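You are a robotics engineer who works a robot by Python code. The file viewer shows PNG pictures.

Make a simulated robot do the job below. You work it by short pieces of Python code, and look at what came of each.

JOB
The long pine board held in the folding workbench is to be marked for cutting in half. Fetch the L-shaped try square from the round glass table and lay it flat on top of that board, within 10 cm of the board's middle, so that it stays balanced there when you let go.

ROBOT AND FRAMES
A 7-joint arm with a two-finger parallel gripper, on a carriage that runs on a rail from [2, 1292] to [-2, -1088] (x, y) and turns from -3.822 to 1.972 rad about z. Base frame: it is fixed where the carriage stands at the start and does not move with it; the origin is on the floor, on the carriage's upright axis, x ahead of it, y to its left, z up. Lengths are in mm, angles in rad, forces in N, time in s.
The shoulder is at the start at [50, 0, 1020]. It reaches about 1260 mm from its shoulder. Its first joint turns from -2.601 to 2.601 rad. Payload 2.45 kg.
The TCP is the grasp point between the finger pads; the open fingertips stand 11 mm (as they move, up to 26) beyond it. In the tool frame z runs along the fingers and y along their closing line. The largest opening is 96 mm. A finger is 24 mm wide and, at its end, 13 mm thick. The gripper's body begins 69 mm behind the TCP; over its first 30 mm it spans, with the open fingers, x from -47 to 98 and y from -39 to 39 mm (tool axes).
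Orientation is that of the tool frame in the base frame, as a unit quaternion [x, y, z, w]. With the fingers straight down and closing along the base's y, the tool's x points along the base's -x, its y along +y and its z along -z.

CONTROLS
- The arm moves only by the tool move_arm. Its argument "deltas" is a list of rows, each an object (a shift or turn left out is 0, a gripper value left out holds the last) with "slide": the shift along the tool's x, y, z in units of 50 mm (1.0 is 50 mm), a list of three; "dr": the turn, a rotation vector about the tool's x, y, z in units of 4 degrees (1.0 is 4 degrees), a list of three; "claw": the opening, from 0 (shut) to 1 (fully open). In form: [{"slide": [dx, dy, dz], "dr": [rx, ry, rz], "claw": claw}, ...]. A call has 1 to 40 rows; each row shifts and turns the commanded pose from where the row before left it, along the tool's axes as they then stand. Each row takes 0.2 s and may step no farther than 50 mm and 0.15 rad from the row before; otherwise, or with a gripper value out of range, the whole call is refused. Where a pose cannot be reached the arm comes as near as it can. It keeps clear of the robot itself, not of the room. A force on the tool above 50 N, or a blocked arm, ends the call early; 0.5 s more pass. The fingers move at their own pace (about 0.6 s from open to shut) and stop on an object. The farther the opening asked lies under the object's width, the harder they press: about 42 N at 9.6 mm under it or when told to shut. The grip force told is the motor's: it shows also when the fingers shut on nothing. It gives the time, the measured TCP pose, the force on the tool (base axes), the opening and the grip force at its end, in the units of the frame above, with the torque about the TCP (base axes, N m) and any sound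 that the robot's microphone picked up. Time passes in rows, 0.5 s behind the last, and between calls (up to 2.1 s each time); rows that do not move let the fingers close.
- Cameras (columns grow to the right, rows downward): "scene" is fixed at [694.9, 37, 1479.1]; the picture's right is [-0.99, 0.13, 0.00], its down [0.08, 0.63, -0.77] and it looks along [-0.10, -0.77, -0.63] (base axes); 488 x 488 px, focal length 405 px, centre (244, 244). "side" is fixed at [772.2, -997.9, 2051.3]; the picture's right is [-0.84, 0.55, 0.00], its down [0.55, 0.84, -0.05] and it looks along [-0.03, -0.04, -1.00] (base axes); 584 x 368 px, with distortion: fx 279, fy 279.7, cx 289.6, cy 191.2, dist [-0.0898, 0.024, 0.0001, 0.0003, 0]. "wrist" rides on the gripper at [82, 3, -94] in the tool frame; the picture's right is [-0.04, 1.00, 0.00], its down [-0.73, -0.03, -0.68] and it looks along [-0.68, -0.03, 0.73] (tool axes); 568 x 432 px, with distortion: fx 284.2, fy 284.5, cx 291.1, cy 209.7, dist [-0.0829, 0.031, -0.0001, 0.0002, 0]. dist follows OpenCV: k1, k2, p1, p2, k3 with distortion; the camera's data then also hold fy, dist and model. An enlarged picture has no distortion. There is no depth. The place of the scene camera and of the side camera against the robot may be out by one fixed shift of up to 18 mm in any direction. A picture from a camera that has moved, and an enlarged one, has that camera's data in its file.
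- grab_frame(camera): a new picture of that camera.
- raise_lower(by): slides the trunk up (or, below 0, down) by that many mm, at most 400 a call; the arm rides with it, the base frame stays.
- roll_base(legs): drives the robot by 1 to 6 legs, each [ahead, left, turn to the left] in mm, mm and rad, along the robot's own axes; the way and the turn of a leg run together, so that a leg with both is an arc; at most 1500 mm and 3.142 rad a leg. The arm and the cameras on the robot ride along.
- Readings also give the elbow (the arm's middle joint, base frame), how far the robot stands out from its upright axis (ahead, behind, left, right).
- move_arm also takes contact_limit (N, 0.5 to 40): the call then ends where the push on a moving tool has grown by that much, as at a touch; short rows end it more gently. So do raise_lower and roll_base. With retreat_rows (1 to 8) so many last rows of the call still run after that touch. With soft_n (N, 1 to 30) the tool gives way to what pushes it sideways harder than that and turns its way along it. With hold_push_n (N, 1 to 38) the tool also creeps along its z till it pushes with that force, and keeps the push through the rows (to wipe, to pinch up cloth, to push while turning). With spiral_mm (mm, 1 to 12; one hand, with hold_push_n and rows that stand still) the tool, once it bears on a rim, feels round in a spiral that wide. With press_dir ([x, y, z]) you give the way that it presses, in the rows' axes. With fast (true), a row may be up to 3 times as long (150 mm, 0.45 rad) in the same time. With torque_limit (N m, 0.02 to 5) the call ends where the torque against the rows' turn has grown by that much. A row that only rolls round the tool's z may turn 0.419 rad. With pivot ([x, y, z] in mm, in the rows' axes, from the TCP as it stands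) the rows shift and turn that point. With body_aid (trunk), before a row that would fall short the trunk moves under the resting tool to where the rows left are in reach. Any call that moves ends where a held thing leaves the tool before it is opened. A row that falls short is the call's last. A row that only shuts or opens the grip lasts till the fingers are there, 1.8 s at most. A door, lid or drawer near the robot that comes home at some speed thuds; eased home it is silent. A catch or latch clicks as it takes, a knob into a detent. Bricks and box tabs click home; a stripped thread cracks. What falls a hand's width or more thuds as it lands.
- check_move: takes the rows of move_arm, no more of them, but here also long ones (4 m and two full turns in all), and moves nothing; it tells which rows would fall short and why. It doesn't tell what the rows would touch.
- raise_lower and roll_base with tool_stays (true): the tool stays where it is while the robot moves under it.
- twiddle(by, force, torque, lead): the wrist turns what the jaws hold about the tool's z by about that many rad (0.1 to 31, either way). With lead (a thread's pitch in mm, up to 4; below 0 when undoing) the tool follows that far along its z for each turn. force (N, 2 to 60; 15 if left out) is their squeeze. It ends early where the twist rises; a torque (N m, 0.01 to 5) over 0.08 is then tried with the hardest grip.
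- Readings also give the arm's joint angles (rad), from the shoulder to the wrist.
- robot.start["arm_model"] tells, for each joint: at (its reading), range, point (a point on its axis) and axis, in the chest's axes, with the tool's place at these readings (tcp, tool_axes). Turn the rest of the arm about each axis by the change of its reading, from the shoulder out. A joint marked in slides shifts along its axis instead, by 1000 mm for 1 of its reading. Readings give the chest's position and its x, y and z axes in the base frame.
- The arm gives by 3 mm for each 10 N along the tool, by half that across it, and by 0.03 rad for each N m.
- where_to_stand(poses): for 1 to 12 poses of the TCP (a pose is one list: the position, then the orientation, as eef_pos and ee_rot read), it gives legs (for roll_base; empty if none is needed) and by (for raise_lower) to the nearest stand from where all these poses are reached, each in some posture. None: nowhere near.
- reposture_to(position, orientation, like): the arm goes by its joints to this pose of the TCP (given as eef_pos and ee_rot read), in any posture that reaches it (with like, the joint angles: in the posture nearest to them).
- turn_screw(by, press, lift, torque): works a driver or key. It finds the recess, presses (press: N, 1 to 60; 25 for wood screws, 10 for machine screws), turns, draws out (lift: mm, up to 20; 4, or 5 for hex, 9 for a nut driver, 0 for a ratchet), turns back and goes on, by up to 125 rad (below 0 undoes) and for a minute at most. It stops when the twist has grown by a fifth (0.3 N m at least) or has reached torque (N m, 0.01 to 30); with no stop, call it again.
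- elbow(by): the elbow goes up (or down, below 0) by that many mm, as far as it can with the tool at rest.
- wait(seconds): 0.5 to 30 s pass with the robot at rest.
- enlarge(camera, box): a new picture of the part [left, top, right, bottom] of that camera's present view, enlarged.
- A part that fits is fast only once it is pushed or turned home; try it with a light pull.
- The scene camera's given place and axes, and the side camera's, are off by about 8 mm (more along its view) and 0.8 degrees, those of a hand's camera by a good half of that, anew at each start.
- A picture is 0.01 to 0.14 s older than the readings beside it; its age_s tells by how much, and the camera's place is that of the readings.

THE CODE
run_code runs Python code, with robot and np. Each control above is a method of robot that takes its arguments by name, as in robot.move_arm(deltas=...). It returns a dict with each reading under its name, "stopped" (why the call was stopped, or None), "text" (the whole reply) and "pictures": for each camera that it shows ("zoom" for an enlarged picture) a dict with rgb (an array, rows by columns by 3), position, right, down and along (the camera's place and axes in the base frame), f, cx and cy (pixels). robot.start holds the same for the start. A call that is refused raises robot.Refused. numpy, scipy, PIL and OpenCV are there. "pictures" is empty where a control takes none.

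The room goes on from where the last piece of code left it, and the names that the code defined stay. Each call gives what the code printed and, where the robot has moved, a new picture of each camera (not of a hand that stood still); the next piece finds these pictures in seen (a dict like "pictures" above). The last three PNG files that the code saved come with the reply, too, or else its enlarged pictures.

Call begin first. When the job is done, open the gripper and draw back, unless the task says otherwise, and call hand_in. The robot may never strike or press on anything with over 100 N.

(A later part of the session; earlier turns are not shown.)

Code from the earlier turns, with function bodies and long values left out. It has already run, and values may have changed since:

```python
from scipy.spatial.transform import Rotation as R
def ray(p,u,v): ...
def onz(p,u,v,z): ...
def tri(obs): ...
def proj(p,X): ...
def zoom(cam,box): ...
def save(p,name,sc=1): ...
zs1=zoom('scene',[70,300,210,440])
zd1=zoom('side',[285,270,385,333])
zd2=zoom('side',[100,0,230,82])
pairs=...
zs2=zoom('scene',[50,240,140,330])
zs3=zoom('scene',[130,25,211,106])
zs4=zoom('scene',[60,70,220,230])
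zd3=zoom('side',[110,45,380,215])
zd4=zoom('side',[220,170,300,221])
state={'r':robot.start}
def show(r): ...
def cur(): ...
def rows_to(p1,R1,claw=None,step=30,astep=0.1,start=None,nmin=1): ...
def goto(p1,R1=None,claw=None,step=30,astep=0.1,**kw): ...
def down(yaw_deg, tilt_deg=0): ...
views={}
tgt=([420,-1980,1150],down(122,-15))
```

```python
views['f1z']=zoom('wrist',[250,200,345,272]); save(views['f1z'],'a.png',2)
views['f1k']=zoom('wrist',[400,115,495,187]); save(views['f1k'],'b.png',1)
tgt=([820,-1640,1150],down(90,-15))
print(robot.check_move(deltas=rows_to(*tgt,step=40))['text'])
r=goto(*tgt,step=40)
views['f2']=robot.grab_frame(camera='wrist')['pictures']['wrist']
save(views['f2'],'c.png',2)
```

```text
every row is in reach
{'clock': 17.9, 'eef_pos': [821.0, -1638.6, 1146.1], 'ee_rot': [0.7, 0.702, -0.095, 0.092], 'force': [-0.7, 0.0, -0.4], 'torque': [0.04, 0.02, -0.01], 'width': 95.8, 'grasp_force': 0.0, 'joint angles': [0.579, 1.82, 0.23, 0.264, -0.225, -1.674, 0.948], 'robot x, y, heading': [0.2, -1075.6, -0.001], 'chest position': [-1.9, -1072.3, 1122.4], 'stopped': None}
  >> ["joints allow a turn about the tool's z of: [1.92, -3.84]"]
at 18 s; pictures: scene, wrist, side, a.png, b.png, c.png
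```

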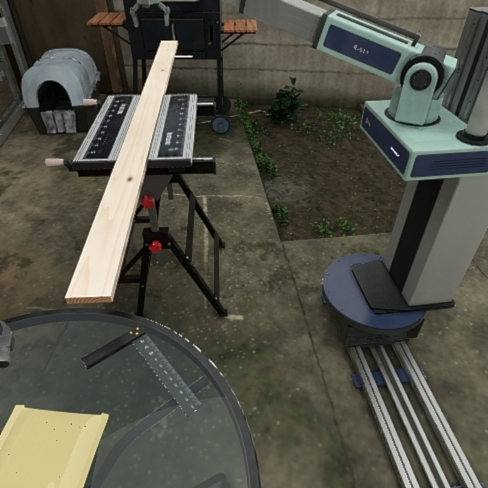

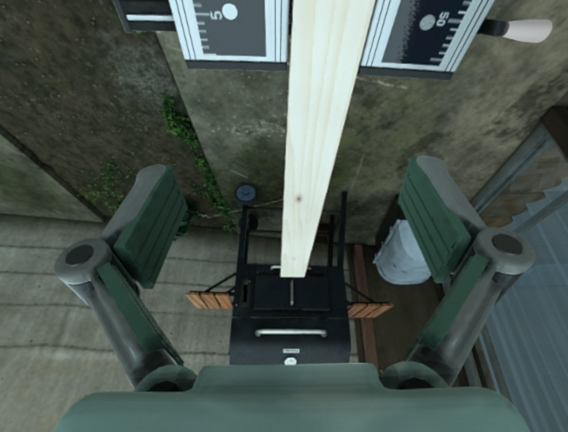

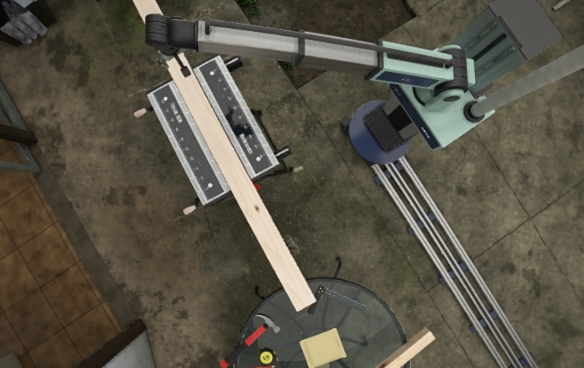

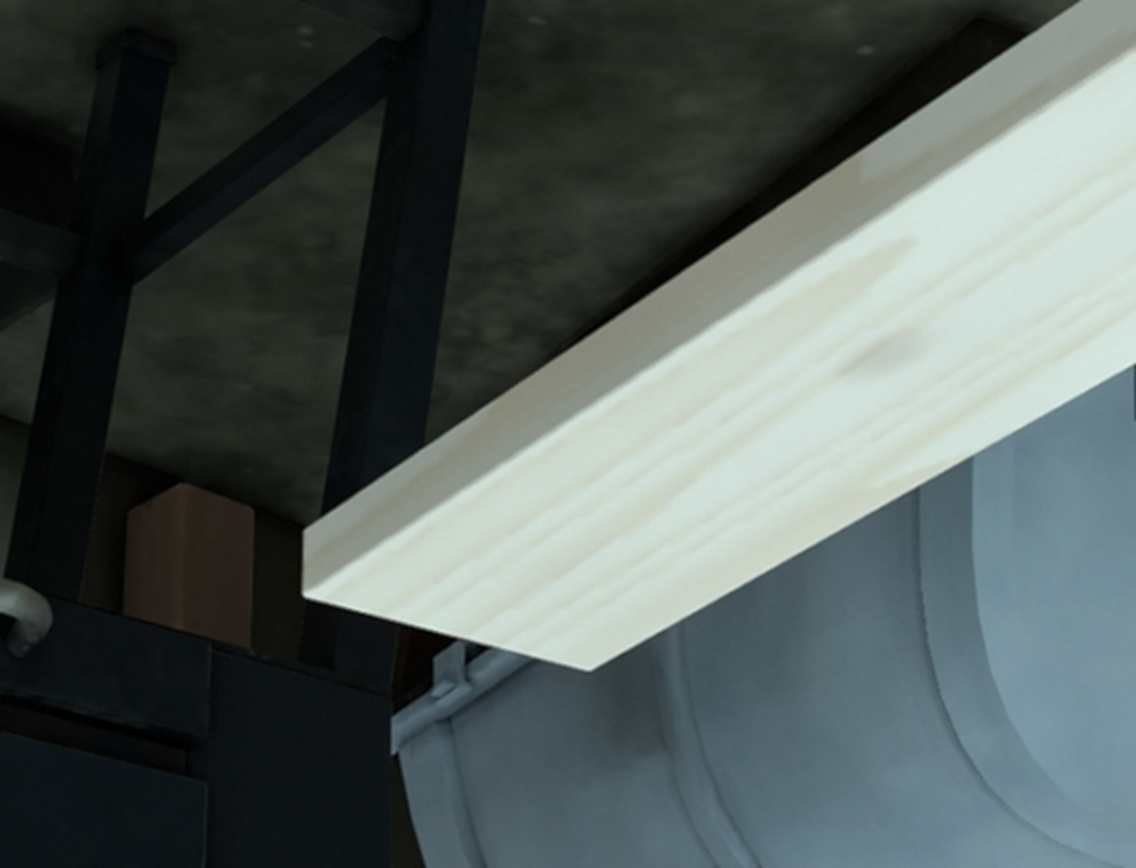

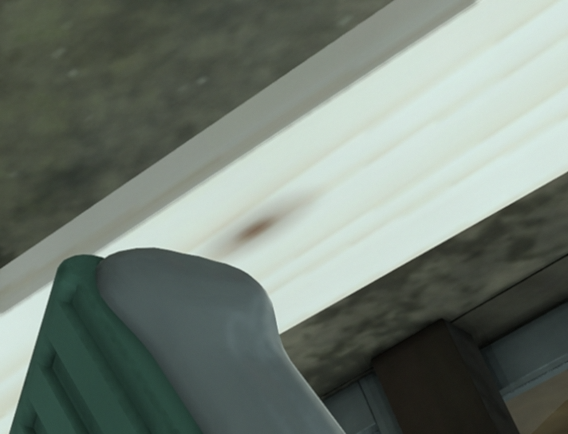

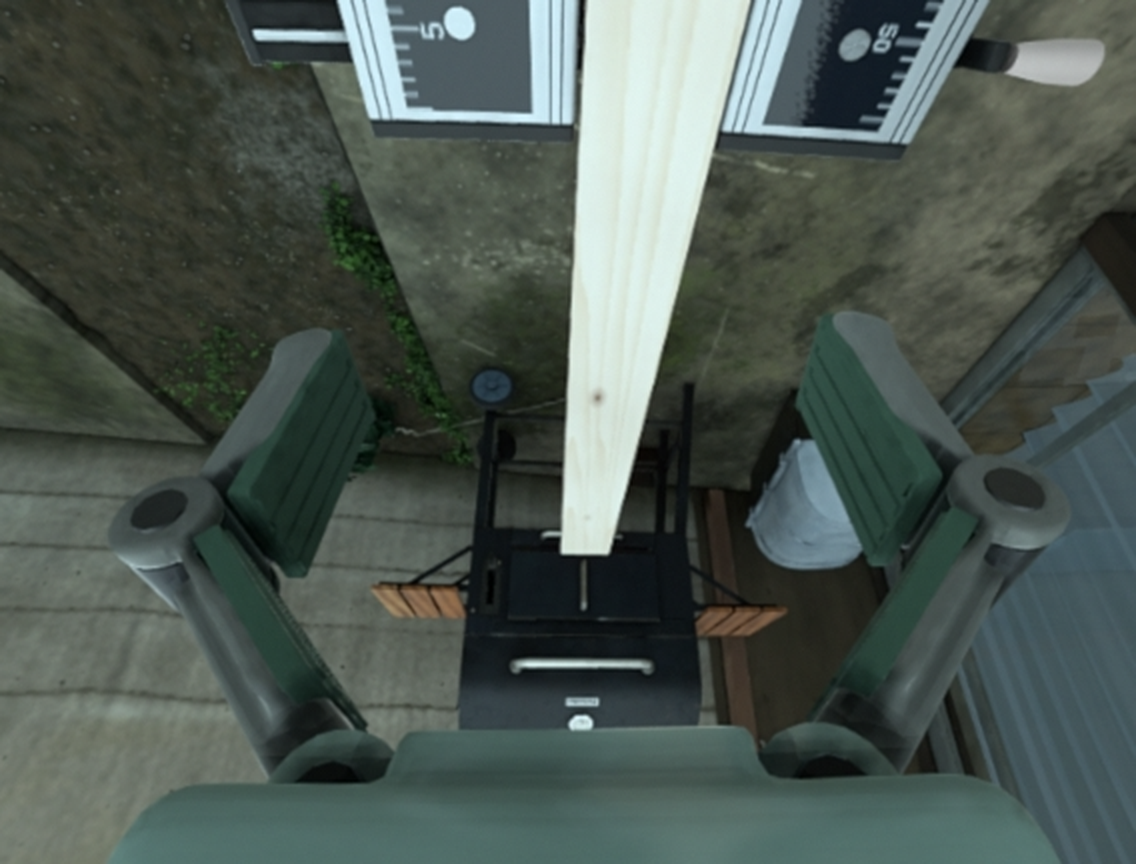

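```python
V=views
print('farR',*tri([(V['f1z'],304/2,597/2),(V['f2'],560/2,554/2)]))
print('farL',*tri([(V['f1z'],591/2,671/2),(V['f2'],610/2,555/2)]))
print('knot',*tri([(V['f1k'],256,230),(V['f2'],597/2,397/2)]))
print('R5',*tri([(V['m1'],401/2,344/2),(V['f2'],459/2,22/2)]))
print('L50',*tri([(V['m1'],447/2,557/2),(V['f2'],854/2,45/2)]))
views['f2z']=zoom('wrist',[240,190,355,290]); save(views['f2z'],'a.png',2)
tgt=([860,-1480,1100],down(180,35))
print(robot.check_move(deltas=rows_to(*tgt,step=40))['text'])
```

```text
farR [  738.46  -2635.819   843.808] [0.8, 0.8]
farL [  838.256 -2652.861   840.346] [0.8, 0.8]
knot [  821.708 -2086.67    842.053] [1.5, 1.5]
R5 [  743.511 -1692.376   835.608] [6.1, 6.1]
L50 [  991.689 -1714.08    833.031] [5.4, 5.4]
would fall short: row 11, 12, 13, 14, 15, 16, 17, 18 (row 11: joint 6 at its end (1 is at the shoulder); short by 10.0 mm and 0.105 rad; no clear posture reaches the last pose from here; it does with the tool turned by [0.0, -0.524, 0.0] rad about the base axes; with body_aid the robot looks for a place from which the rows are in reach)
at 18 s; pictures: scene, wrist, side, a.png
```

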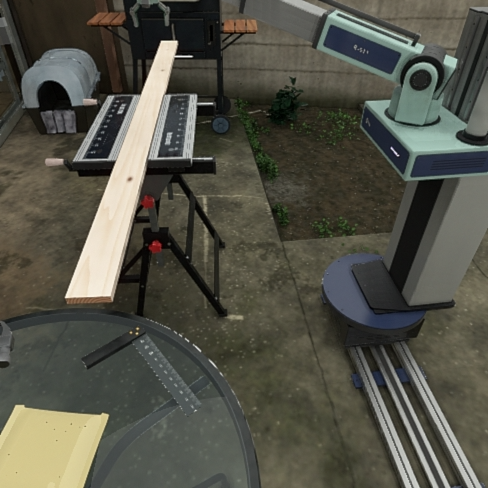

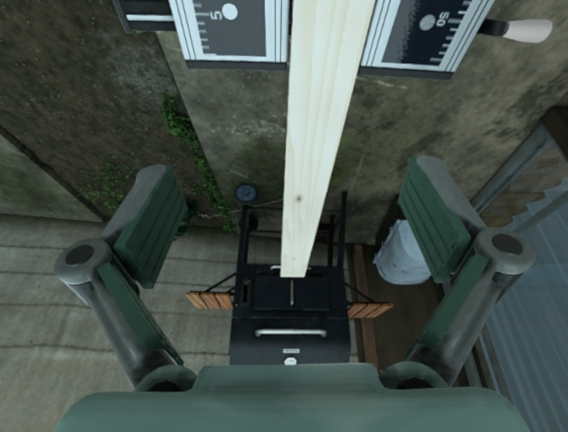

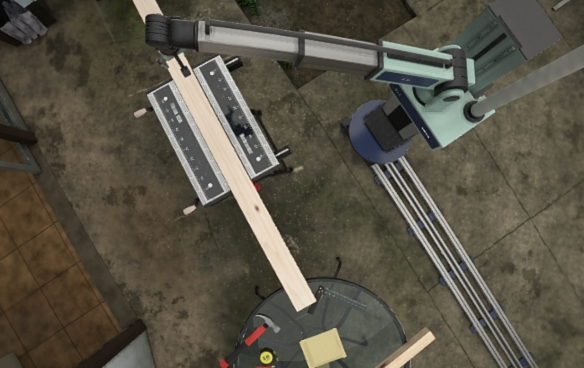

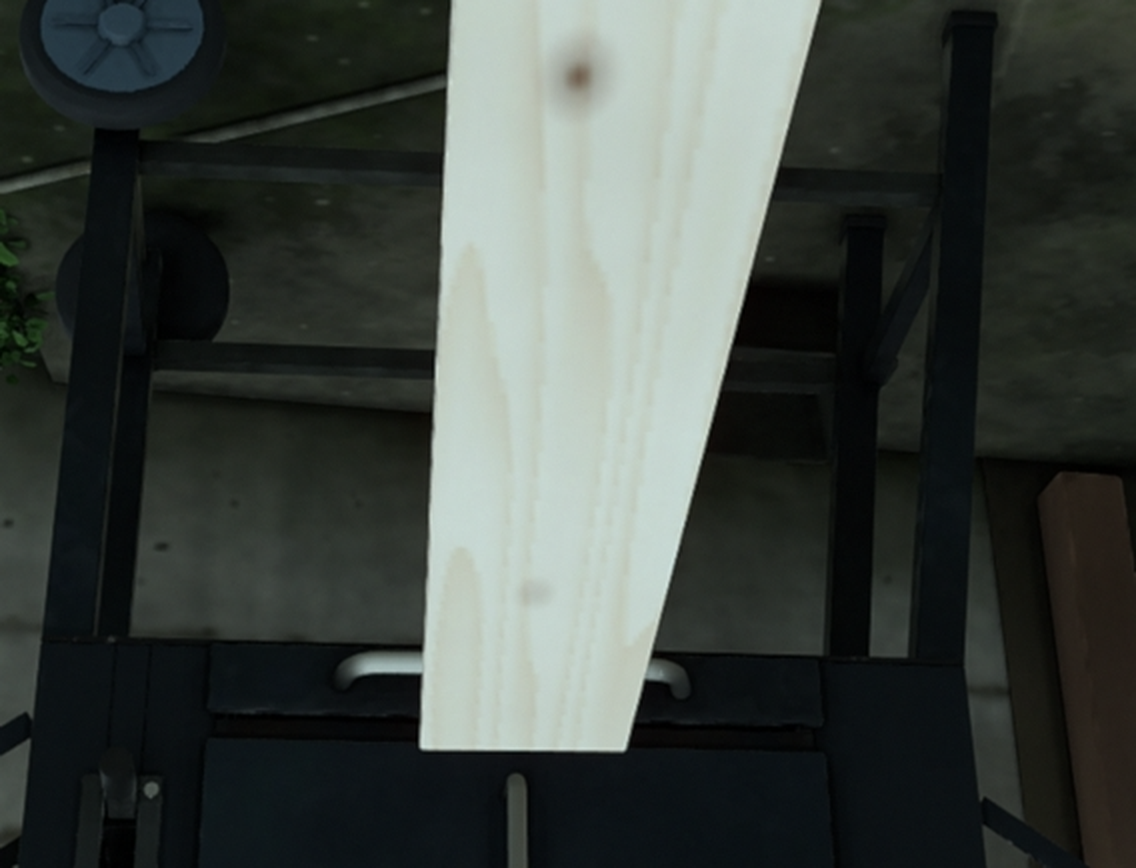

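```python
tgt=([840,-1480,1150],down(180,0))
r=goto(*tgt,step=40)
views['m2']=robot.grab_frame(camera='wrist')['pictures']['wrist']
save(views['m2'],'a.png',2)
tgt=([850,-1330,1150],down(270,0))
print(robot.check_move(deltas=rows_to(*tgt,step=40))['text'])
r=goto(*tgt,step=40)
views['m3']=robot.grab_frame(camera='wrist')['pictures']['wrist']
save(views['m3'],'b.png',2)
```

```text
{'clock': 21.5, 'eef_pos': [838.8, -1480.3, 1153.3], 'ee_rot': [0.003, 1.0, 0.0, 0.0], 'force': [-0.1, -0.2, -0.1], 'torque': [0.0, -0.01, 0.02], 'width': 95.8, 'grasp_force': 0.0, 'joint angles': [0.475, 1.843, 0.216, 0.246, 0.0, -1.841, -0.471], 'robot x, y, heading': [0.2, -1075.6, -0.001], 'chest position': [-1.9, -1072.1, 1122.4], 'stopped': None}
  >> ["joints allow a turn about the tool's z of: [3.491, -2.443]"]
every row is in reach
{'clock': 25.1, 'eef_pos': [849.5, -1329.3, 1149.3], 'ee_rot': [0.709, -0.706, 0.0, 0.0], 'force': [0.1, 0.7, 0.3], 'torque': [-0.02, 0.01, 0.0], 'width': 95.8, 'grasp_force': 0.0, 'joint angles': [0.309, 1.854, 0.194, 0.222, 0.0, -1.854, -1.885], 'robot x, y, heading': [0.2, -1075.6, -0.001], 'chest position': [-1.8, -1072.1, 1122.4], 'stopped': None}
  >> ["joints allow a turn about the tool's z of: [4.887, -1.047]"]
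at 25 s; pictures: scene, wrist, side, a.png, b.png
```

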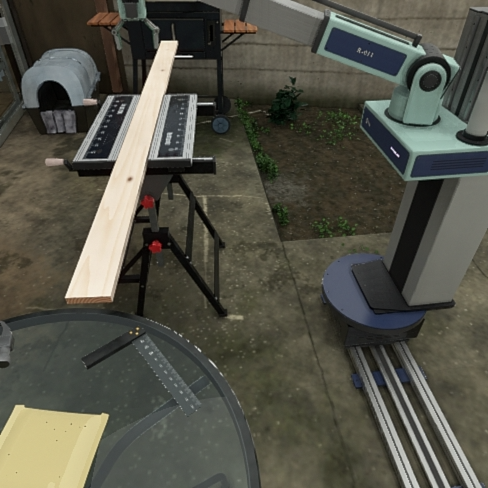

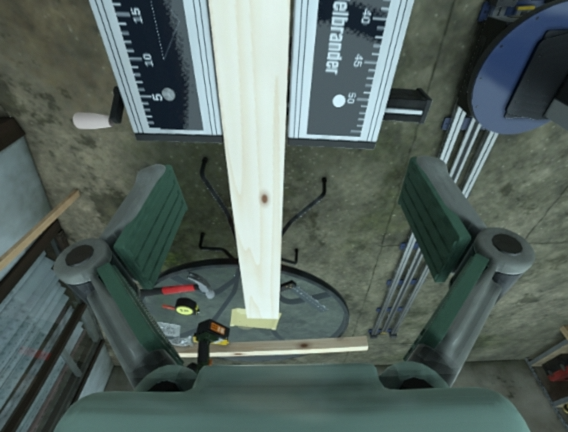

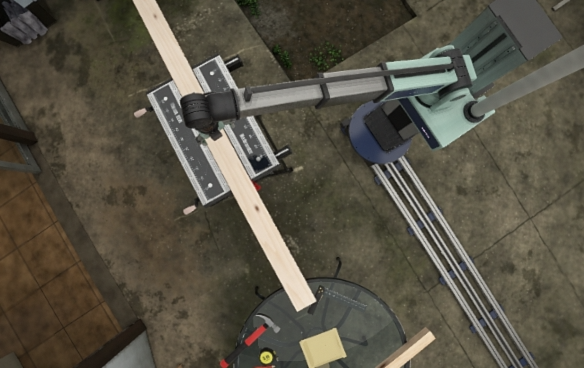

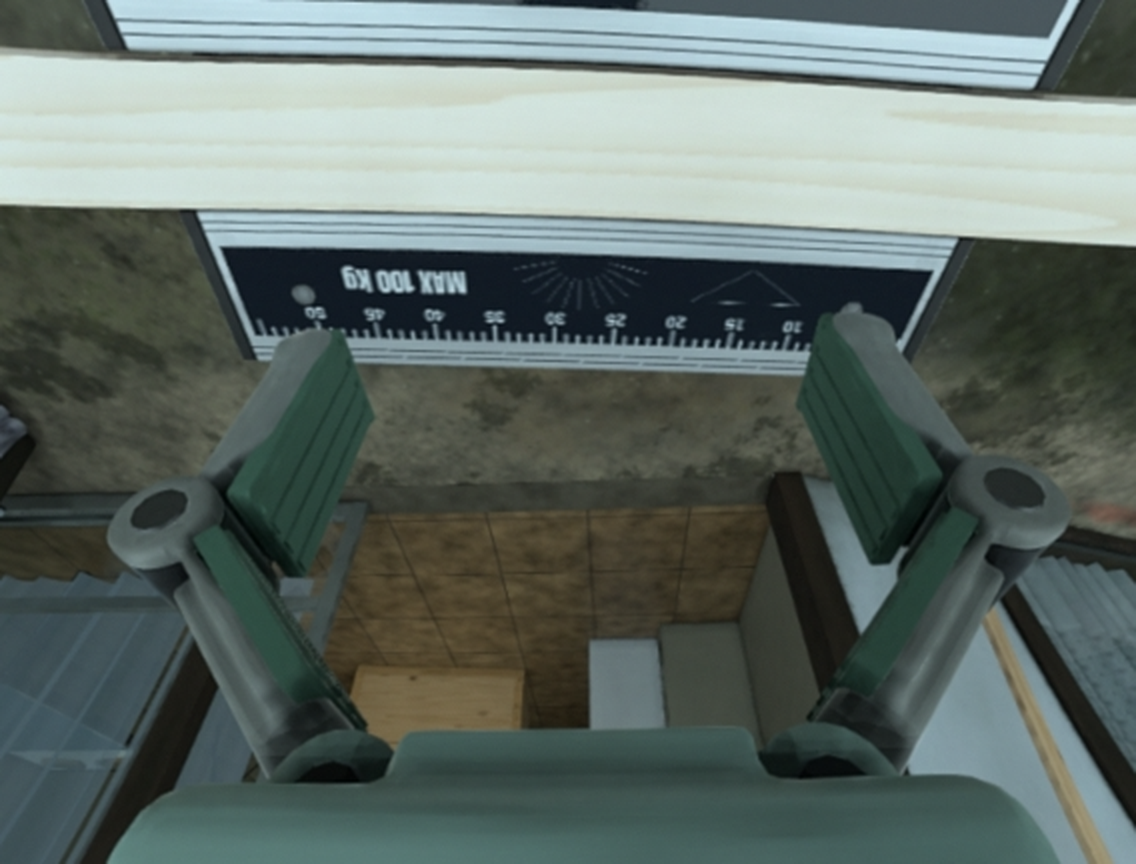

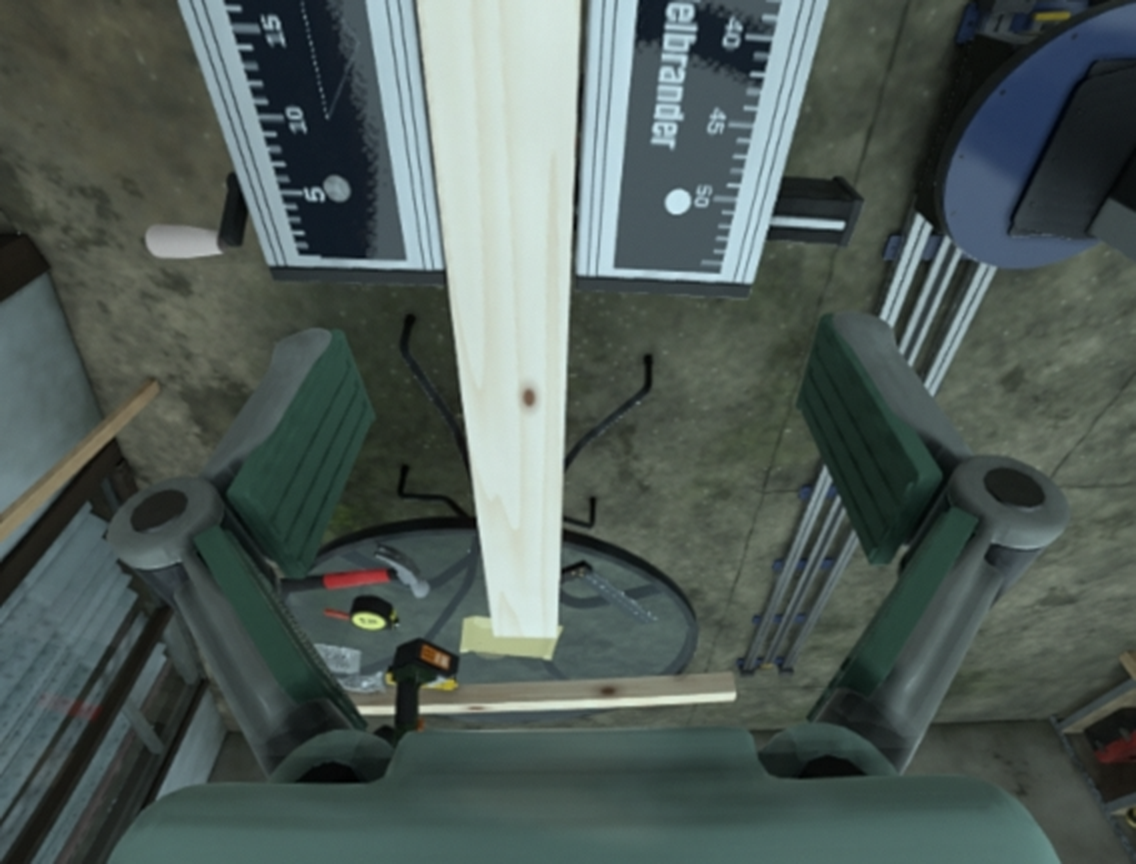

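```python
views['m3z']=zoom('wrist',[225,265,340,352]); save(views['m3z'],'a.png',2)
r=show(robot.roll_base(legs=[[0,620,0]]))
r=goto([850,-660,1020],down(270,0),step=40)
views['t1']=robot.grab_frame(camera='wrist')['pictures']['wrist']
save(views['t1'],'b.png',2)
```

```text
{'clock': 28.8, 'eef_pos': [849.7, -715.2, 1150.1], 'ee_rot': [0.707, -0.707, 0.0, -0.001], 'force': [0.0, 0.3, 0.8], 'torque': [0.0, 0.01, -0.01], 'width': 95.8, 'grasp_force': 0.0, 'joint angles': [0.309, 1.854, 0.194, 0.222, 0.002, -1.854, -1.883], 'robot x, y, heading': [-0.4, -455.0, -0.006], 'chest position': [-0.3, -454.1, 1123.3], 'stopped': None}
{'clock': 30.0, 'eef_pos': [848.5, -658.8, 1019.0], 'ee_rot': [0.707, -0.707, 0.0, 0.0], 'force': [0.1, -0.3, -0.4], 'torque': [0.0, -0.02, -0.02], 'width': 95.8, 'grasp_force': 0.1, 'joint angles': [0.244, 1.707, 0.173, 0.201, 0.0, -1.707, -1.82], 'robot x, y, heading': [-0.4, -454.7, -0.006], 'chest position': [-0.4, -453.8, 1123.4], 'stopped': None}
  >> ["joints allow a turn about the tool's z of: [4.712, -1.047]"]
at 30 s; pictures: scene, wrist, side, a.png, b.png
```

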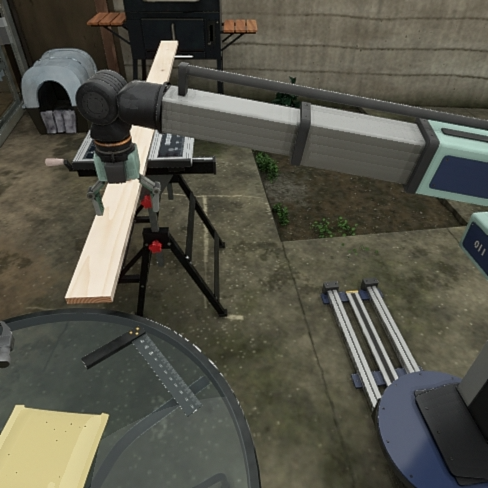

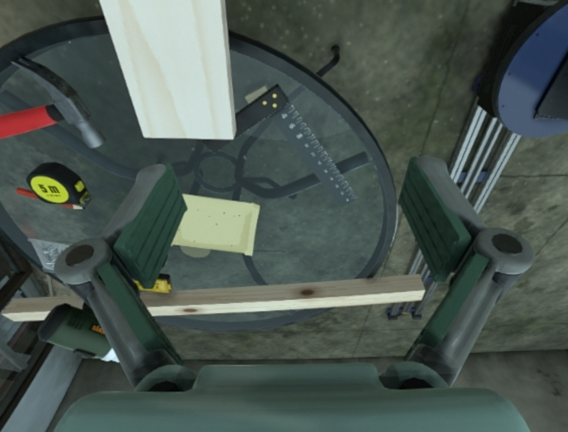

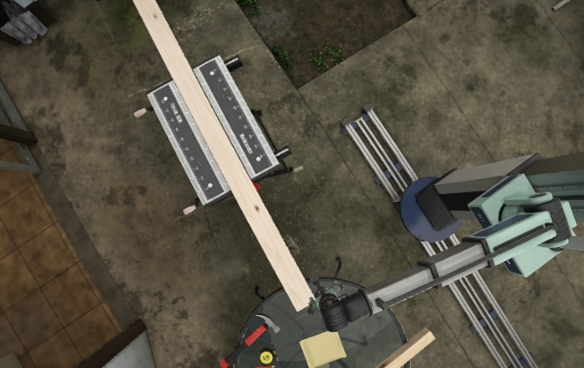

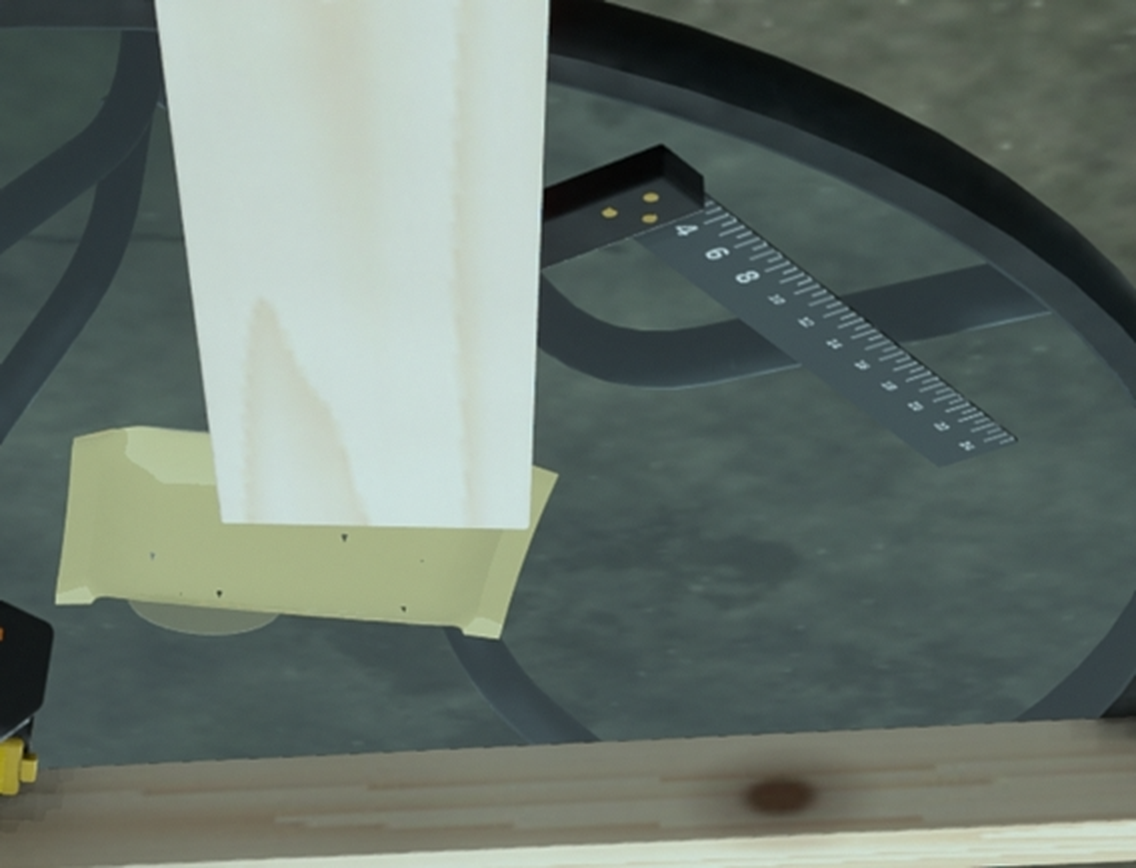

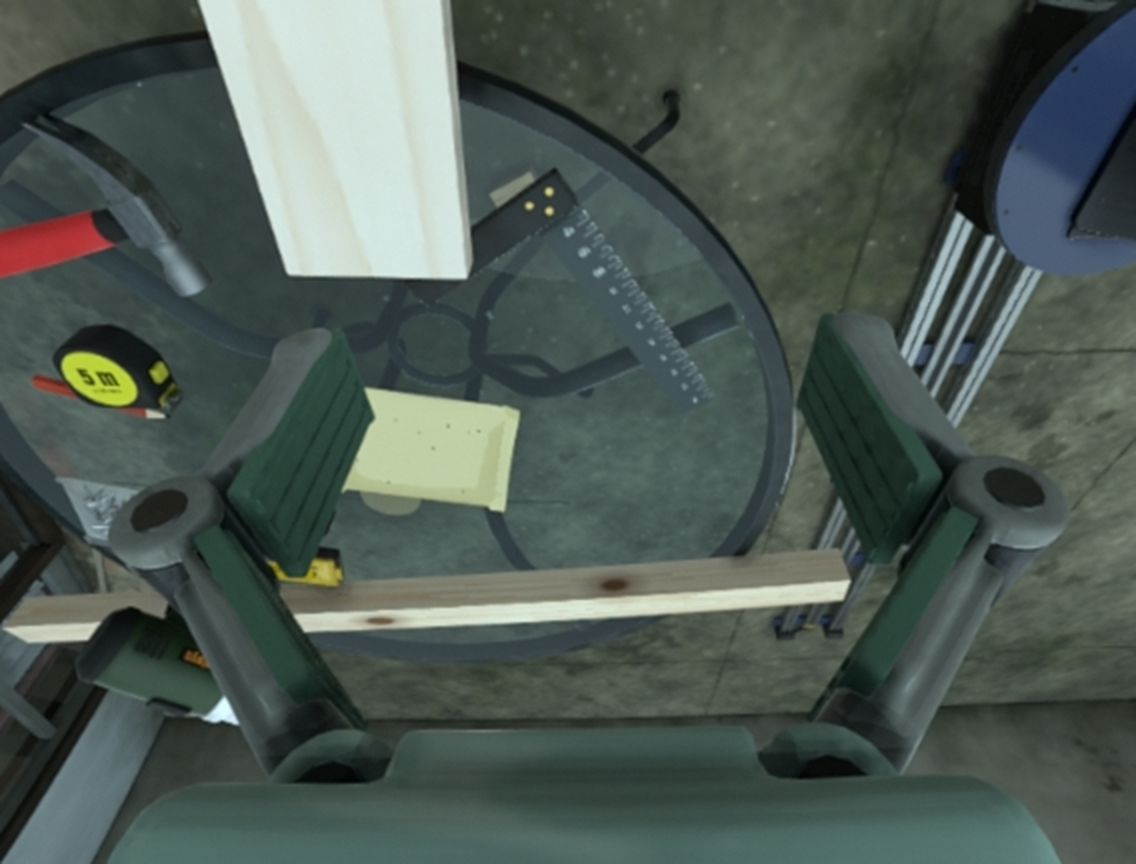

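```python
views['t1z']=zoom('wrist',[130,70,370,230]); save(views['t1z'],'a.png',2)
r=goto([780,-490,950],down(180,0),step=40)
views['t2']=robot.grab_frame(camera='wrist')['pictures']['wrist']
save(views['t2'],'b.png',2)
r=goto([880,-440,930],down(90,0),step=40)
views['t3']=robot.grab_frame(camera='wrist')['pictures']['wrist']
save(views['t3'],'c.png',2)
```

```text
{'clock': 33.7, 'eef_pos': [782.2, -490.9, 950.5], 'ee_rot': [0.002, 1.0, -0.001, 0.001], 'force': [-0.3, -0.6, 0.0], 'torque': [0.01, 0.0, 0.02], 'width': 95.8, 'grasp_force': 0.0, 'joint angles': [0.044, 1.632, 0.124, 0.15, -0.002, -1.63, -0.047], 'robot x, y, heading': [-0.4, -454.7, -0.006], 'chest position': [-0.3, -453.8, 1123.3], 'stopped': None}
  >> ["joints allow a turn about the tool's z of: [2.967, -2.967]"]
{'clock': 37.4, 'eef_pos': [879.7, -439.5, 931.2], 'ee_rot': [0.707, 0.707, -0.001, -0.003], 'force': [0.0, 0.3, 0.3], 'torque': [0.01, 0.01, -0.01], 'width': 95.8, 'grasp_force': 0.1, 'joint angles': [-0.023, 1.6, 0.175, 0.197, 0.002, -1.606, 1.588], 'robot x, y, heading': [-0.4, -454.7, -0.006], 'chest position': [-0.3, -453.8, 1123.3], 'stopped': None}
  >> ["joints allow a turn about the tool's z of: [1.396, -4.538]"]
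at 37 s; pictures: scene, wrist, side, a.png, b.png, c.png
```

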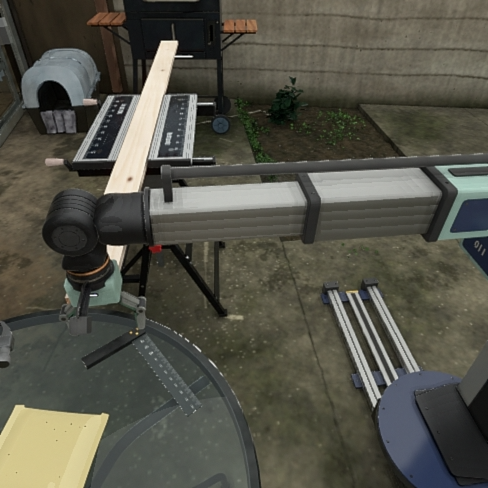

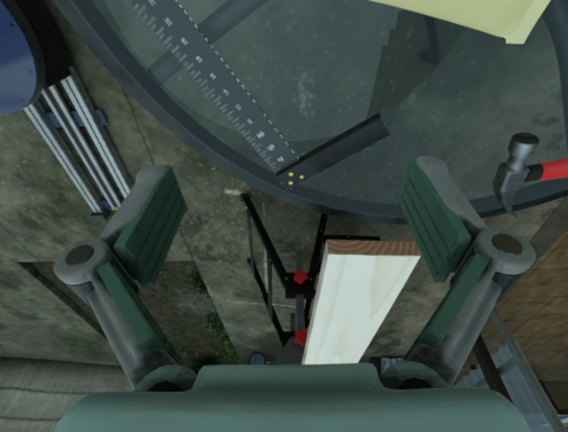

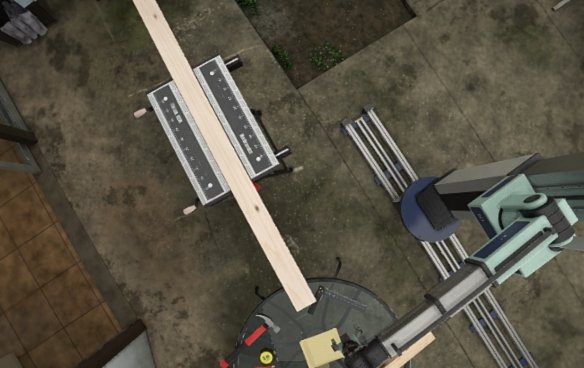

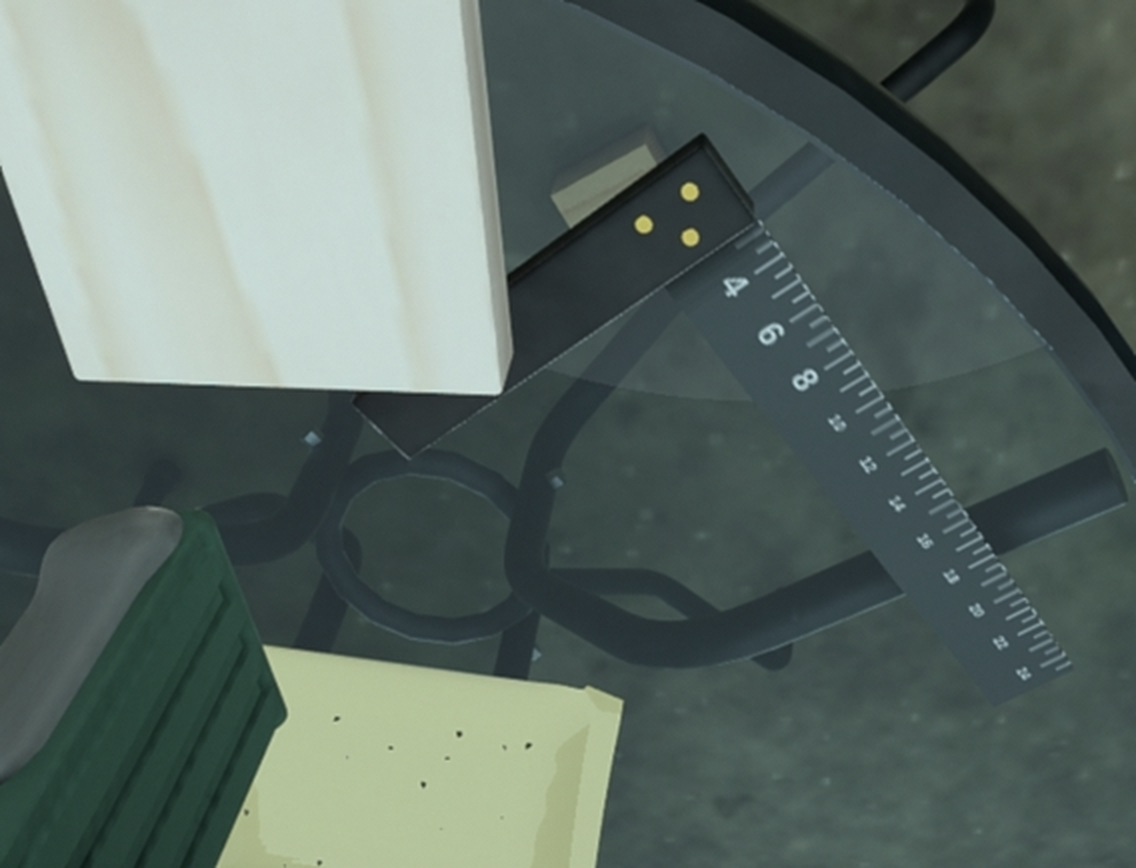

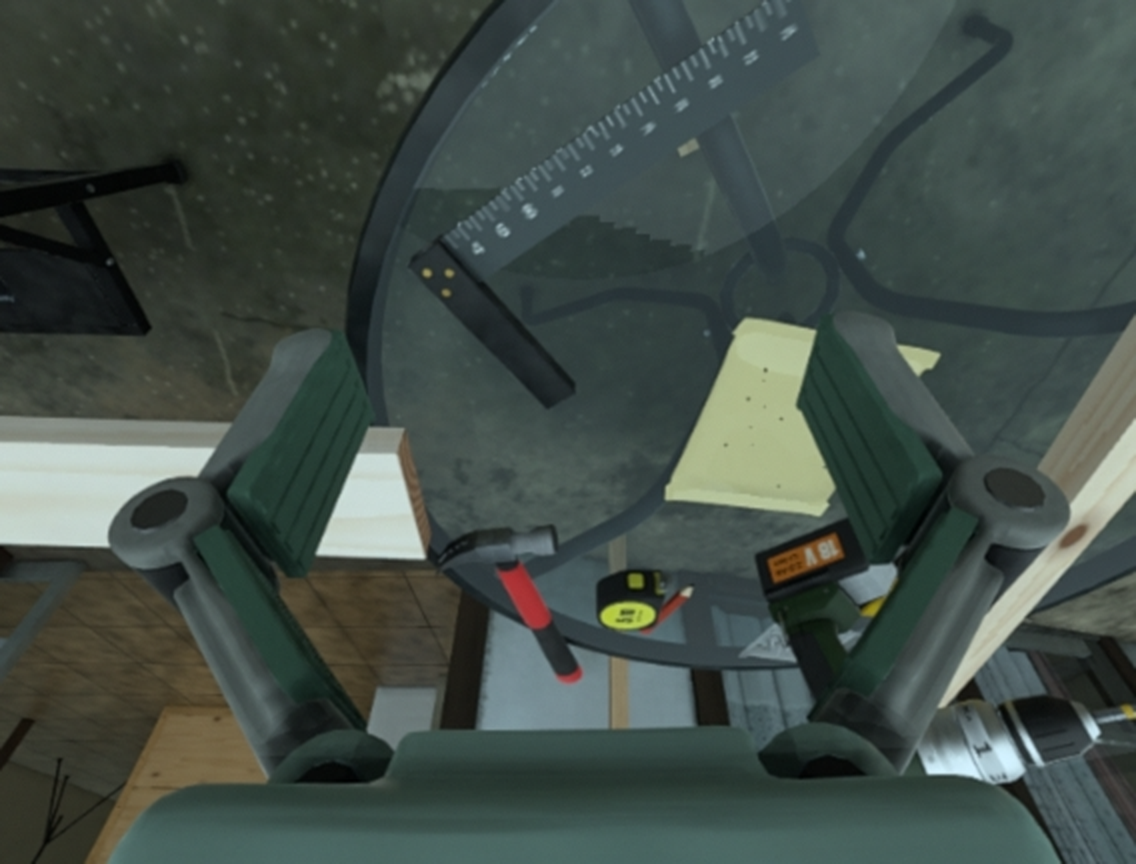

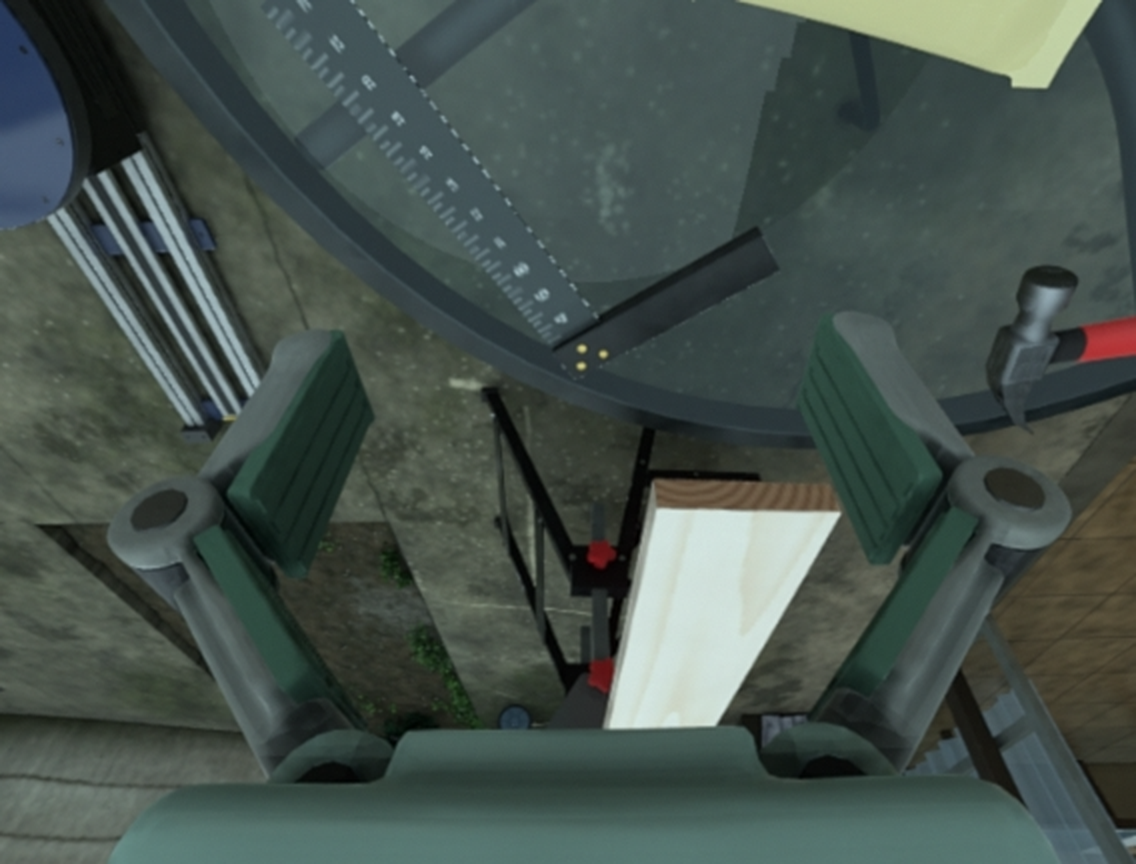

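```python
views['t3z']=zoom('wrist',[250,100,430,270]); save(views['t3z'],'a.png',2)
from scipy.optimize import least_squares
V=views
# (point, view, cam, u, v) with u,v in 2x pixels unless noted
obs=[]
def add(n,p,cam,u,v,sc=2,sig=None):
    obs.append((n,p,cam,u/sc,v/sc))
for k,(a,b) in pairs.items():
    if k in('st_corner',): continue
    add(k,zs1,'scene',*a); add(k,zd1,'side',*b)
add('nearL',zs2,'scene',165,627);add('nearL',zd1,'side',148,478)
add('nearR',zs2,'scene',655,606);add('nearR',zd1,'side',362,357)
add('nearRb',zs2,'scene',676,671)
add('fknot',zs3,'scene',392,547);add('fknot',zd2,'side',253,82,1)
add('nknot',zs4,'scene',427,666);add('nknot',zd4,'side',271,279,1)
for k,a,b in [('R50',(677,485),(654,506)),('R5',(729,182),(456,144)),('L5',(236,495),(454,614)),('L50',(377,187),(258,248))]:
    add(k,zs4,'scene',*a);add(k,zd3,'side',*b)
add('farL',zs3,'scene',379,192);add('farR',zs3,'scene',571,191)
W='wrist'
add('farR',V['f1z'],W,304,597);add('farL',V['f1z'],W,591,671);add('fknot',V['f1k'],W,256,230,1)
add('farR',V['f2z'],W,420,750);add('farL',V['f2z'],W,627,751);add('fknot',V['f2z'],W,578,75)
add('R5',V['m1'],W,401,344);add('R5',V['f2'],W,459,22);add('L50',V['m1'],W,447,557);add('L50',V['f2'],W,854,45);add('R50',V['m1'],W,1069,368)
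add('L50',V['m2'],W,303,294)
add('L5',V['m3'],W,336,188);add('R50',V['m3'],W,678,201);add('nknot',V['m3'],W,529,397)
for n,uv in dict(nearL=(222,522),nearR=(528,528),riv1=(651,197),riv2=(650,218),riv3=(609,212),tip_out=(1018,440),tip_in=(940,466),n24=(967,446)).items(): add(n,V['m3z'],W,*uv)
for n,uv in dict(nearL=(76,379),nearR=(500,394),nearRb=(513,355),riv1=(689,191),riv2=(690,237),riv3=(644,224),tip_out=(1075,669),tip_in=(998,705),n24=(1023,673),st_end_in=(410,458),st_end_out=(353,402)).items(): add(n,V['t1z'],W,*uv)
for n,uv in dict(nearL=(425,558),nearR=(398,453),nearRb=(404,428),riv1=(427,272),riv2=(449,273),riv3=(446,293),tip_in=(818,57),n24=(789,33),st_end_in=(575,391),st_end_out=(549,408)).items(): add(n,V['t2'],W,*uv)
for n,uv in dict(nearL=(840,512),nearR=(658,508),nearRb=(653,479),riv1=(581,366),riv2=(582,348),riv3=(603,353),st_end_out=(779,267)).items(): add(n,V['t3'],W,*uv)
def corr(p,cam,c):
    q=dict(p);M=np.c_[p['right'],p['down'],p['along']]
    U,_,Vt=np.linalg.svd(M);M=U@Vt
    q['position']=np.array(p['position'])+M@c[cam][:3]
    M2=M@R.from_rotvec(c[cam][3:]).as_matrix()
    q['right'],q['down'],q['along']=M2.T
    return q
def ba(extra=None):
    names=sorted({o[0] for o in obs}); cams=['scene','side','wrist']
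    X0=np.array([tri([(o[1],o[3],o[4]) for o in obs if o[0]==n])[0] for n in names])
    def unpack(x): return {c:x[6*i:6*i+6] for i,c in enumerate(cams)},dict(zip(names,x[18:].reshape(-1,3)))
    def res(x):
        c,P=unpack(x);out=[]
        for n,p,cam,u,v in obs:
            e=(proj(corr(p,cam,c),P[n])-[u-0.25,v-0.25]*np.ones(2)-0.25)/p['f']
            out+=list(e/(0.0012 if cam!='wrist' else 0.0025))
        for cam,s,a in [('scene',12,0.012),('side',12,0.012),('wrist',4,0.008)]:
            out+=list(c[cam][:3]/s)+list(c[cam][3:]/a)
        zs=[P[n][2] for n in ['nearL','nearR','nknot','fknot','farL','farR']]
        out+=list((np.array(zs)-np.mean(zs))/3)
        return np.array(out)
    s=least_squares(res,np.r_[np.zeros(18),X0.ravel()],loss='soft_l1',x_scale=np.r_[[1,1,1,.001,.001,.001]*3,np.ones(X0.size)])
    c,P=unpack(s.x);e=s.fun[:2*len(obs)].reshape(-1,2)
    print('rms',np.sqrt((e**2).mean()),[(obs[i][0],obs[i][2],e[i].round(1)) for i in range(len(obs)) if np.linalg.norm(e[i])>2.5])
    return c,P
C,P=ba()
for k,v in C.items(): print(k,v[:3],np.degrees(v[3:]))
for k,v in P.items(): print(k,v.round(1))
mid=(P['nearL']+P['nearR']+P['farL']+P['farR'])/4
print('mid',mid,'len',np.linalg.norm(P['nearL']-P['farL']),'w',np.linalg.norm(P['nearL']-P['nearR']))
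```

```text
rms 0.36984499379888675 []
scene [-18.329  -6.637   4.733] [-0.855  0.652  0.235]
side [-6.46  -1.45  -2.502] [ 0.085 -0.02   0.068]
wrist [0.33  1.033 9.834] [-0.154  0.16  -0.028]
L5 [ 1022.7 -1264.5   841. ]
L50 [  986.9 -1712.9   839.7]
R5 [  746.5 -1693.1   839.7]
R50 [  782.1 -1245.1   840. ]
farL [  839.1 -2649.3   842.4]
farR [  744.5 -2640.7   842.8]
fknot [  824.3 -2092.7   842.4]
n24 [ 755.3 -388.8  714.2]
nearL [1003.8 -597.8  842.4]
nearR [ 910.2 -590.2  842.3]
nearRb [ 909.7 -590.3  823.8]
nknot [  905.  -1066.5   841.9]
riv1 [ 872.1 -589.8  726.1]
riv2 [ 873.  -576.1  725.9]
riv3 [ 886.5 -580.6  726. ]
st_end_in [ 974.1 -503.5  723.3]
st_end_out [ 987.9 -524.4  724.1]
tip_in [ 765.4 -371.6  713.2]
tip_out [ 734.9 -390.1  712.8]
mid [  874.385 -1619.495   842.468] len 2058.1527886397093 w 93.93379231779488
at 37 s; pictures: a.png
```

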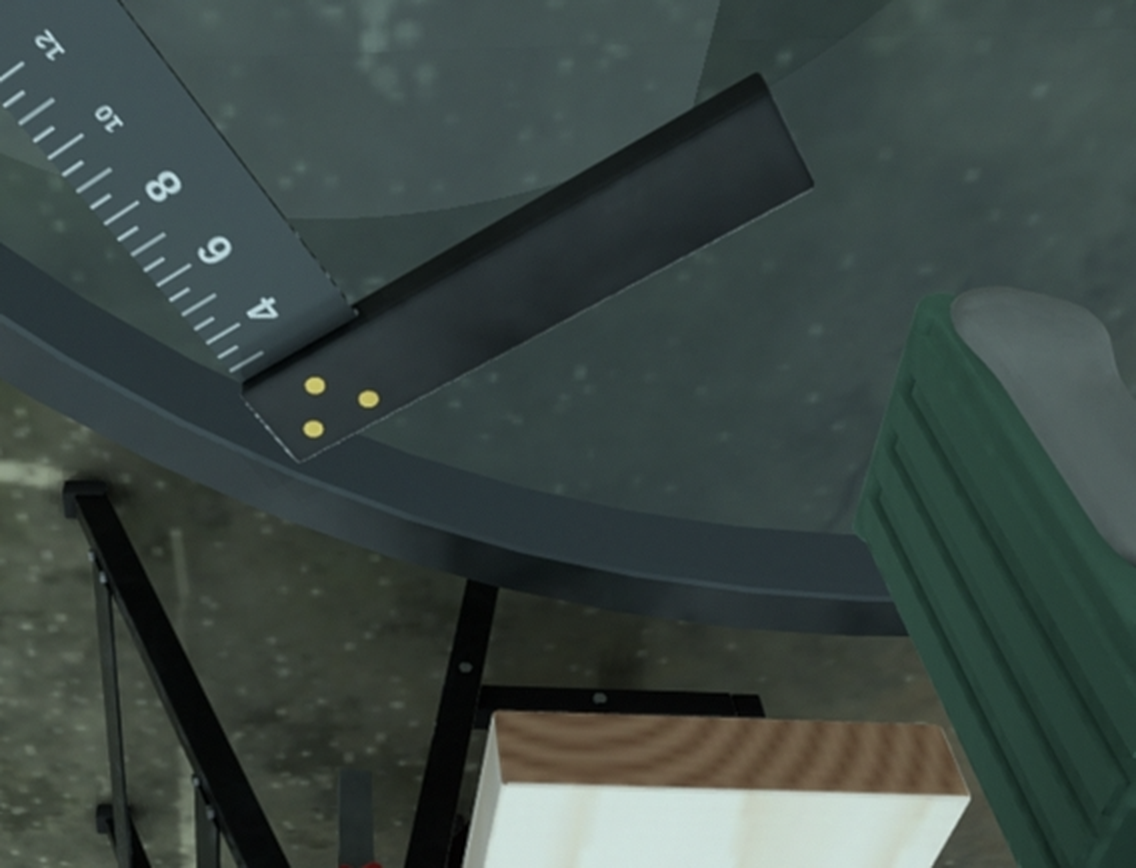

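```python
t3c=corr(V['t3z'],'wrist',C)
for n,uv in dict(oc=(299,461),ic=(243,394),eo=(813,185),ei=(767,90)).items(): print(n,onz(t3c,uv[0]/2,uv[1]/2,725))
oc=onz(t3c,299/2,461/2,725);ic=onz(t3c,243/2,394/2,725);eo=onz(t3c,813/2,185/2,725)
sd=(eo-oc);SL=np.linalg.norm(sd);sd/=SL;bd=np.array([-sd[1],sd[0],0])
yaw=np.degrees(np.arctan2(sd[1],sd[0]));print('stock len',SL,'yaw',yaw,'width',(ic-oc)@bd)
print('tip',[( (P[k]-oc)@sd,(P[k]-oc)@bd) for k in('tip_in','tip_out','riv1','riv2','riv3','st_end_in','st_end_out','nearR')])
F=oc+sd*(SL-36)+bd*12.7;F[2]=712
Rg=down(yaw,-12);zg=Rg.apply([0,0,1])
pre=F-zg*(24+170)
print(F,pre)
print(robot.check_move(deltas=rows_to(pre,Rg)+rows_to(F-zg*24,Rg,start=(pre,Rg)))['text'])
r=goto(pre,Rg,claw=0.48,step=25)
views['g1']=robot.grab_frame(camera='wrist')['pictures']['wrist']
save(views['g1'],'a.png',2)
```

```text
oc [ 867.24  -601.484  725.   ]
ic [ 853.91  -579.085  725.   ]
eo [ 987.741 -525.231  725.   ]
ei [ 973.281 -502.203  725.   ]
stock len 142.60124974994352 yaw 32.32571248172014 width 26.055385018203047
tip [(np.float64(36.92364170193542), np.float64(248.72040748624187)), (np.float64(1.21135228818099), np.float64(249.40342511974256)), (np.float64(10.311932750586024), np.float64(7.299179497010623)), (np.float64(18.447544731886314), np.float64(18.319964770837885)), (np.float64(27.39957256247269), np.float64(7.356974414467791)), (np.float64(142.69471639349484), np.float64(25.646298359752556)), (np.float64(143.1616325640397), np.float64(0.5855993710075893)), (np.float64(42.3187482187484), np.float64(-13.39309945686793))]
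[ 950.529 -533.749  712.   ] [ 984.613 -512.181  901.761]
every row is in reach
{'clock': 40.0, 'eef_pos': [985.1, -512.4, 902.7], 'ee_rot': [0.956, 0.276, -0.101, 0.029], 'force': [0.3, 0.2, -0.1], 'torque': [-0.01, 0.02, 0.02], 'width': 45.9, 'grasp_force': 0.0, 'joint angles': [0.03, 1.562, 0.246, 0.267, -0.119, -1.733, 2.534], 'robot x, y, heading': [-0.4, -454.7, -0.006], 'chest position': [-0.3, -453.8, 1123.3], 'stopped': None}
  >> ["joints allow a turn about the tool's z of: [0.349, -5.411]"]
at 40 s; pictures: scene, wrist, side, a.png
```

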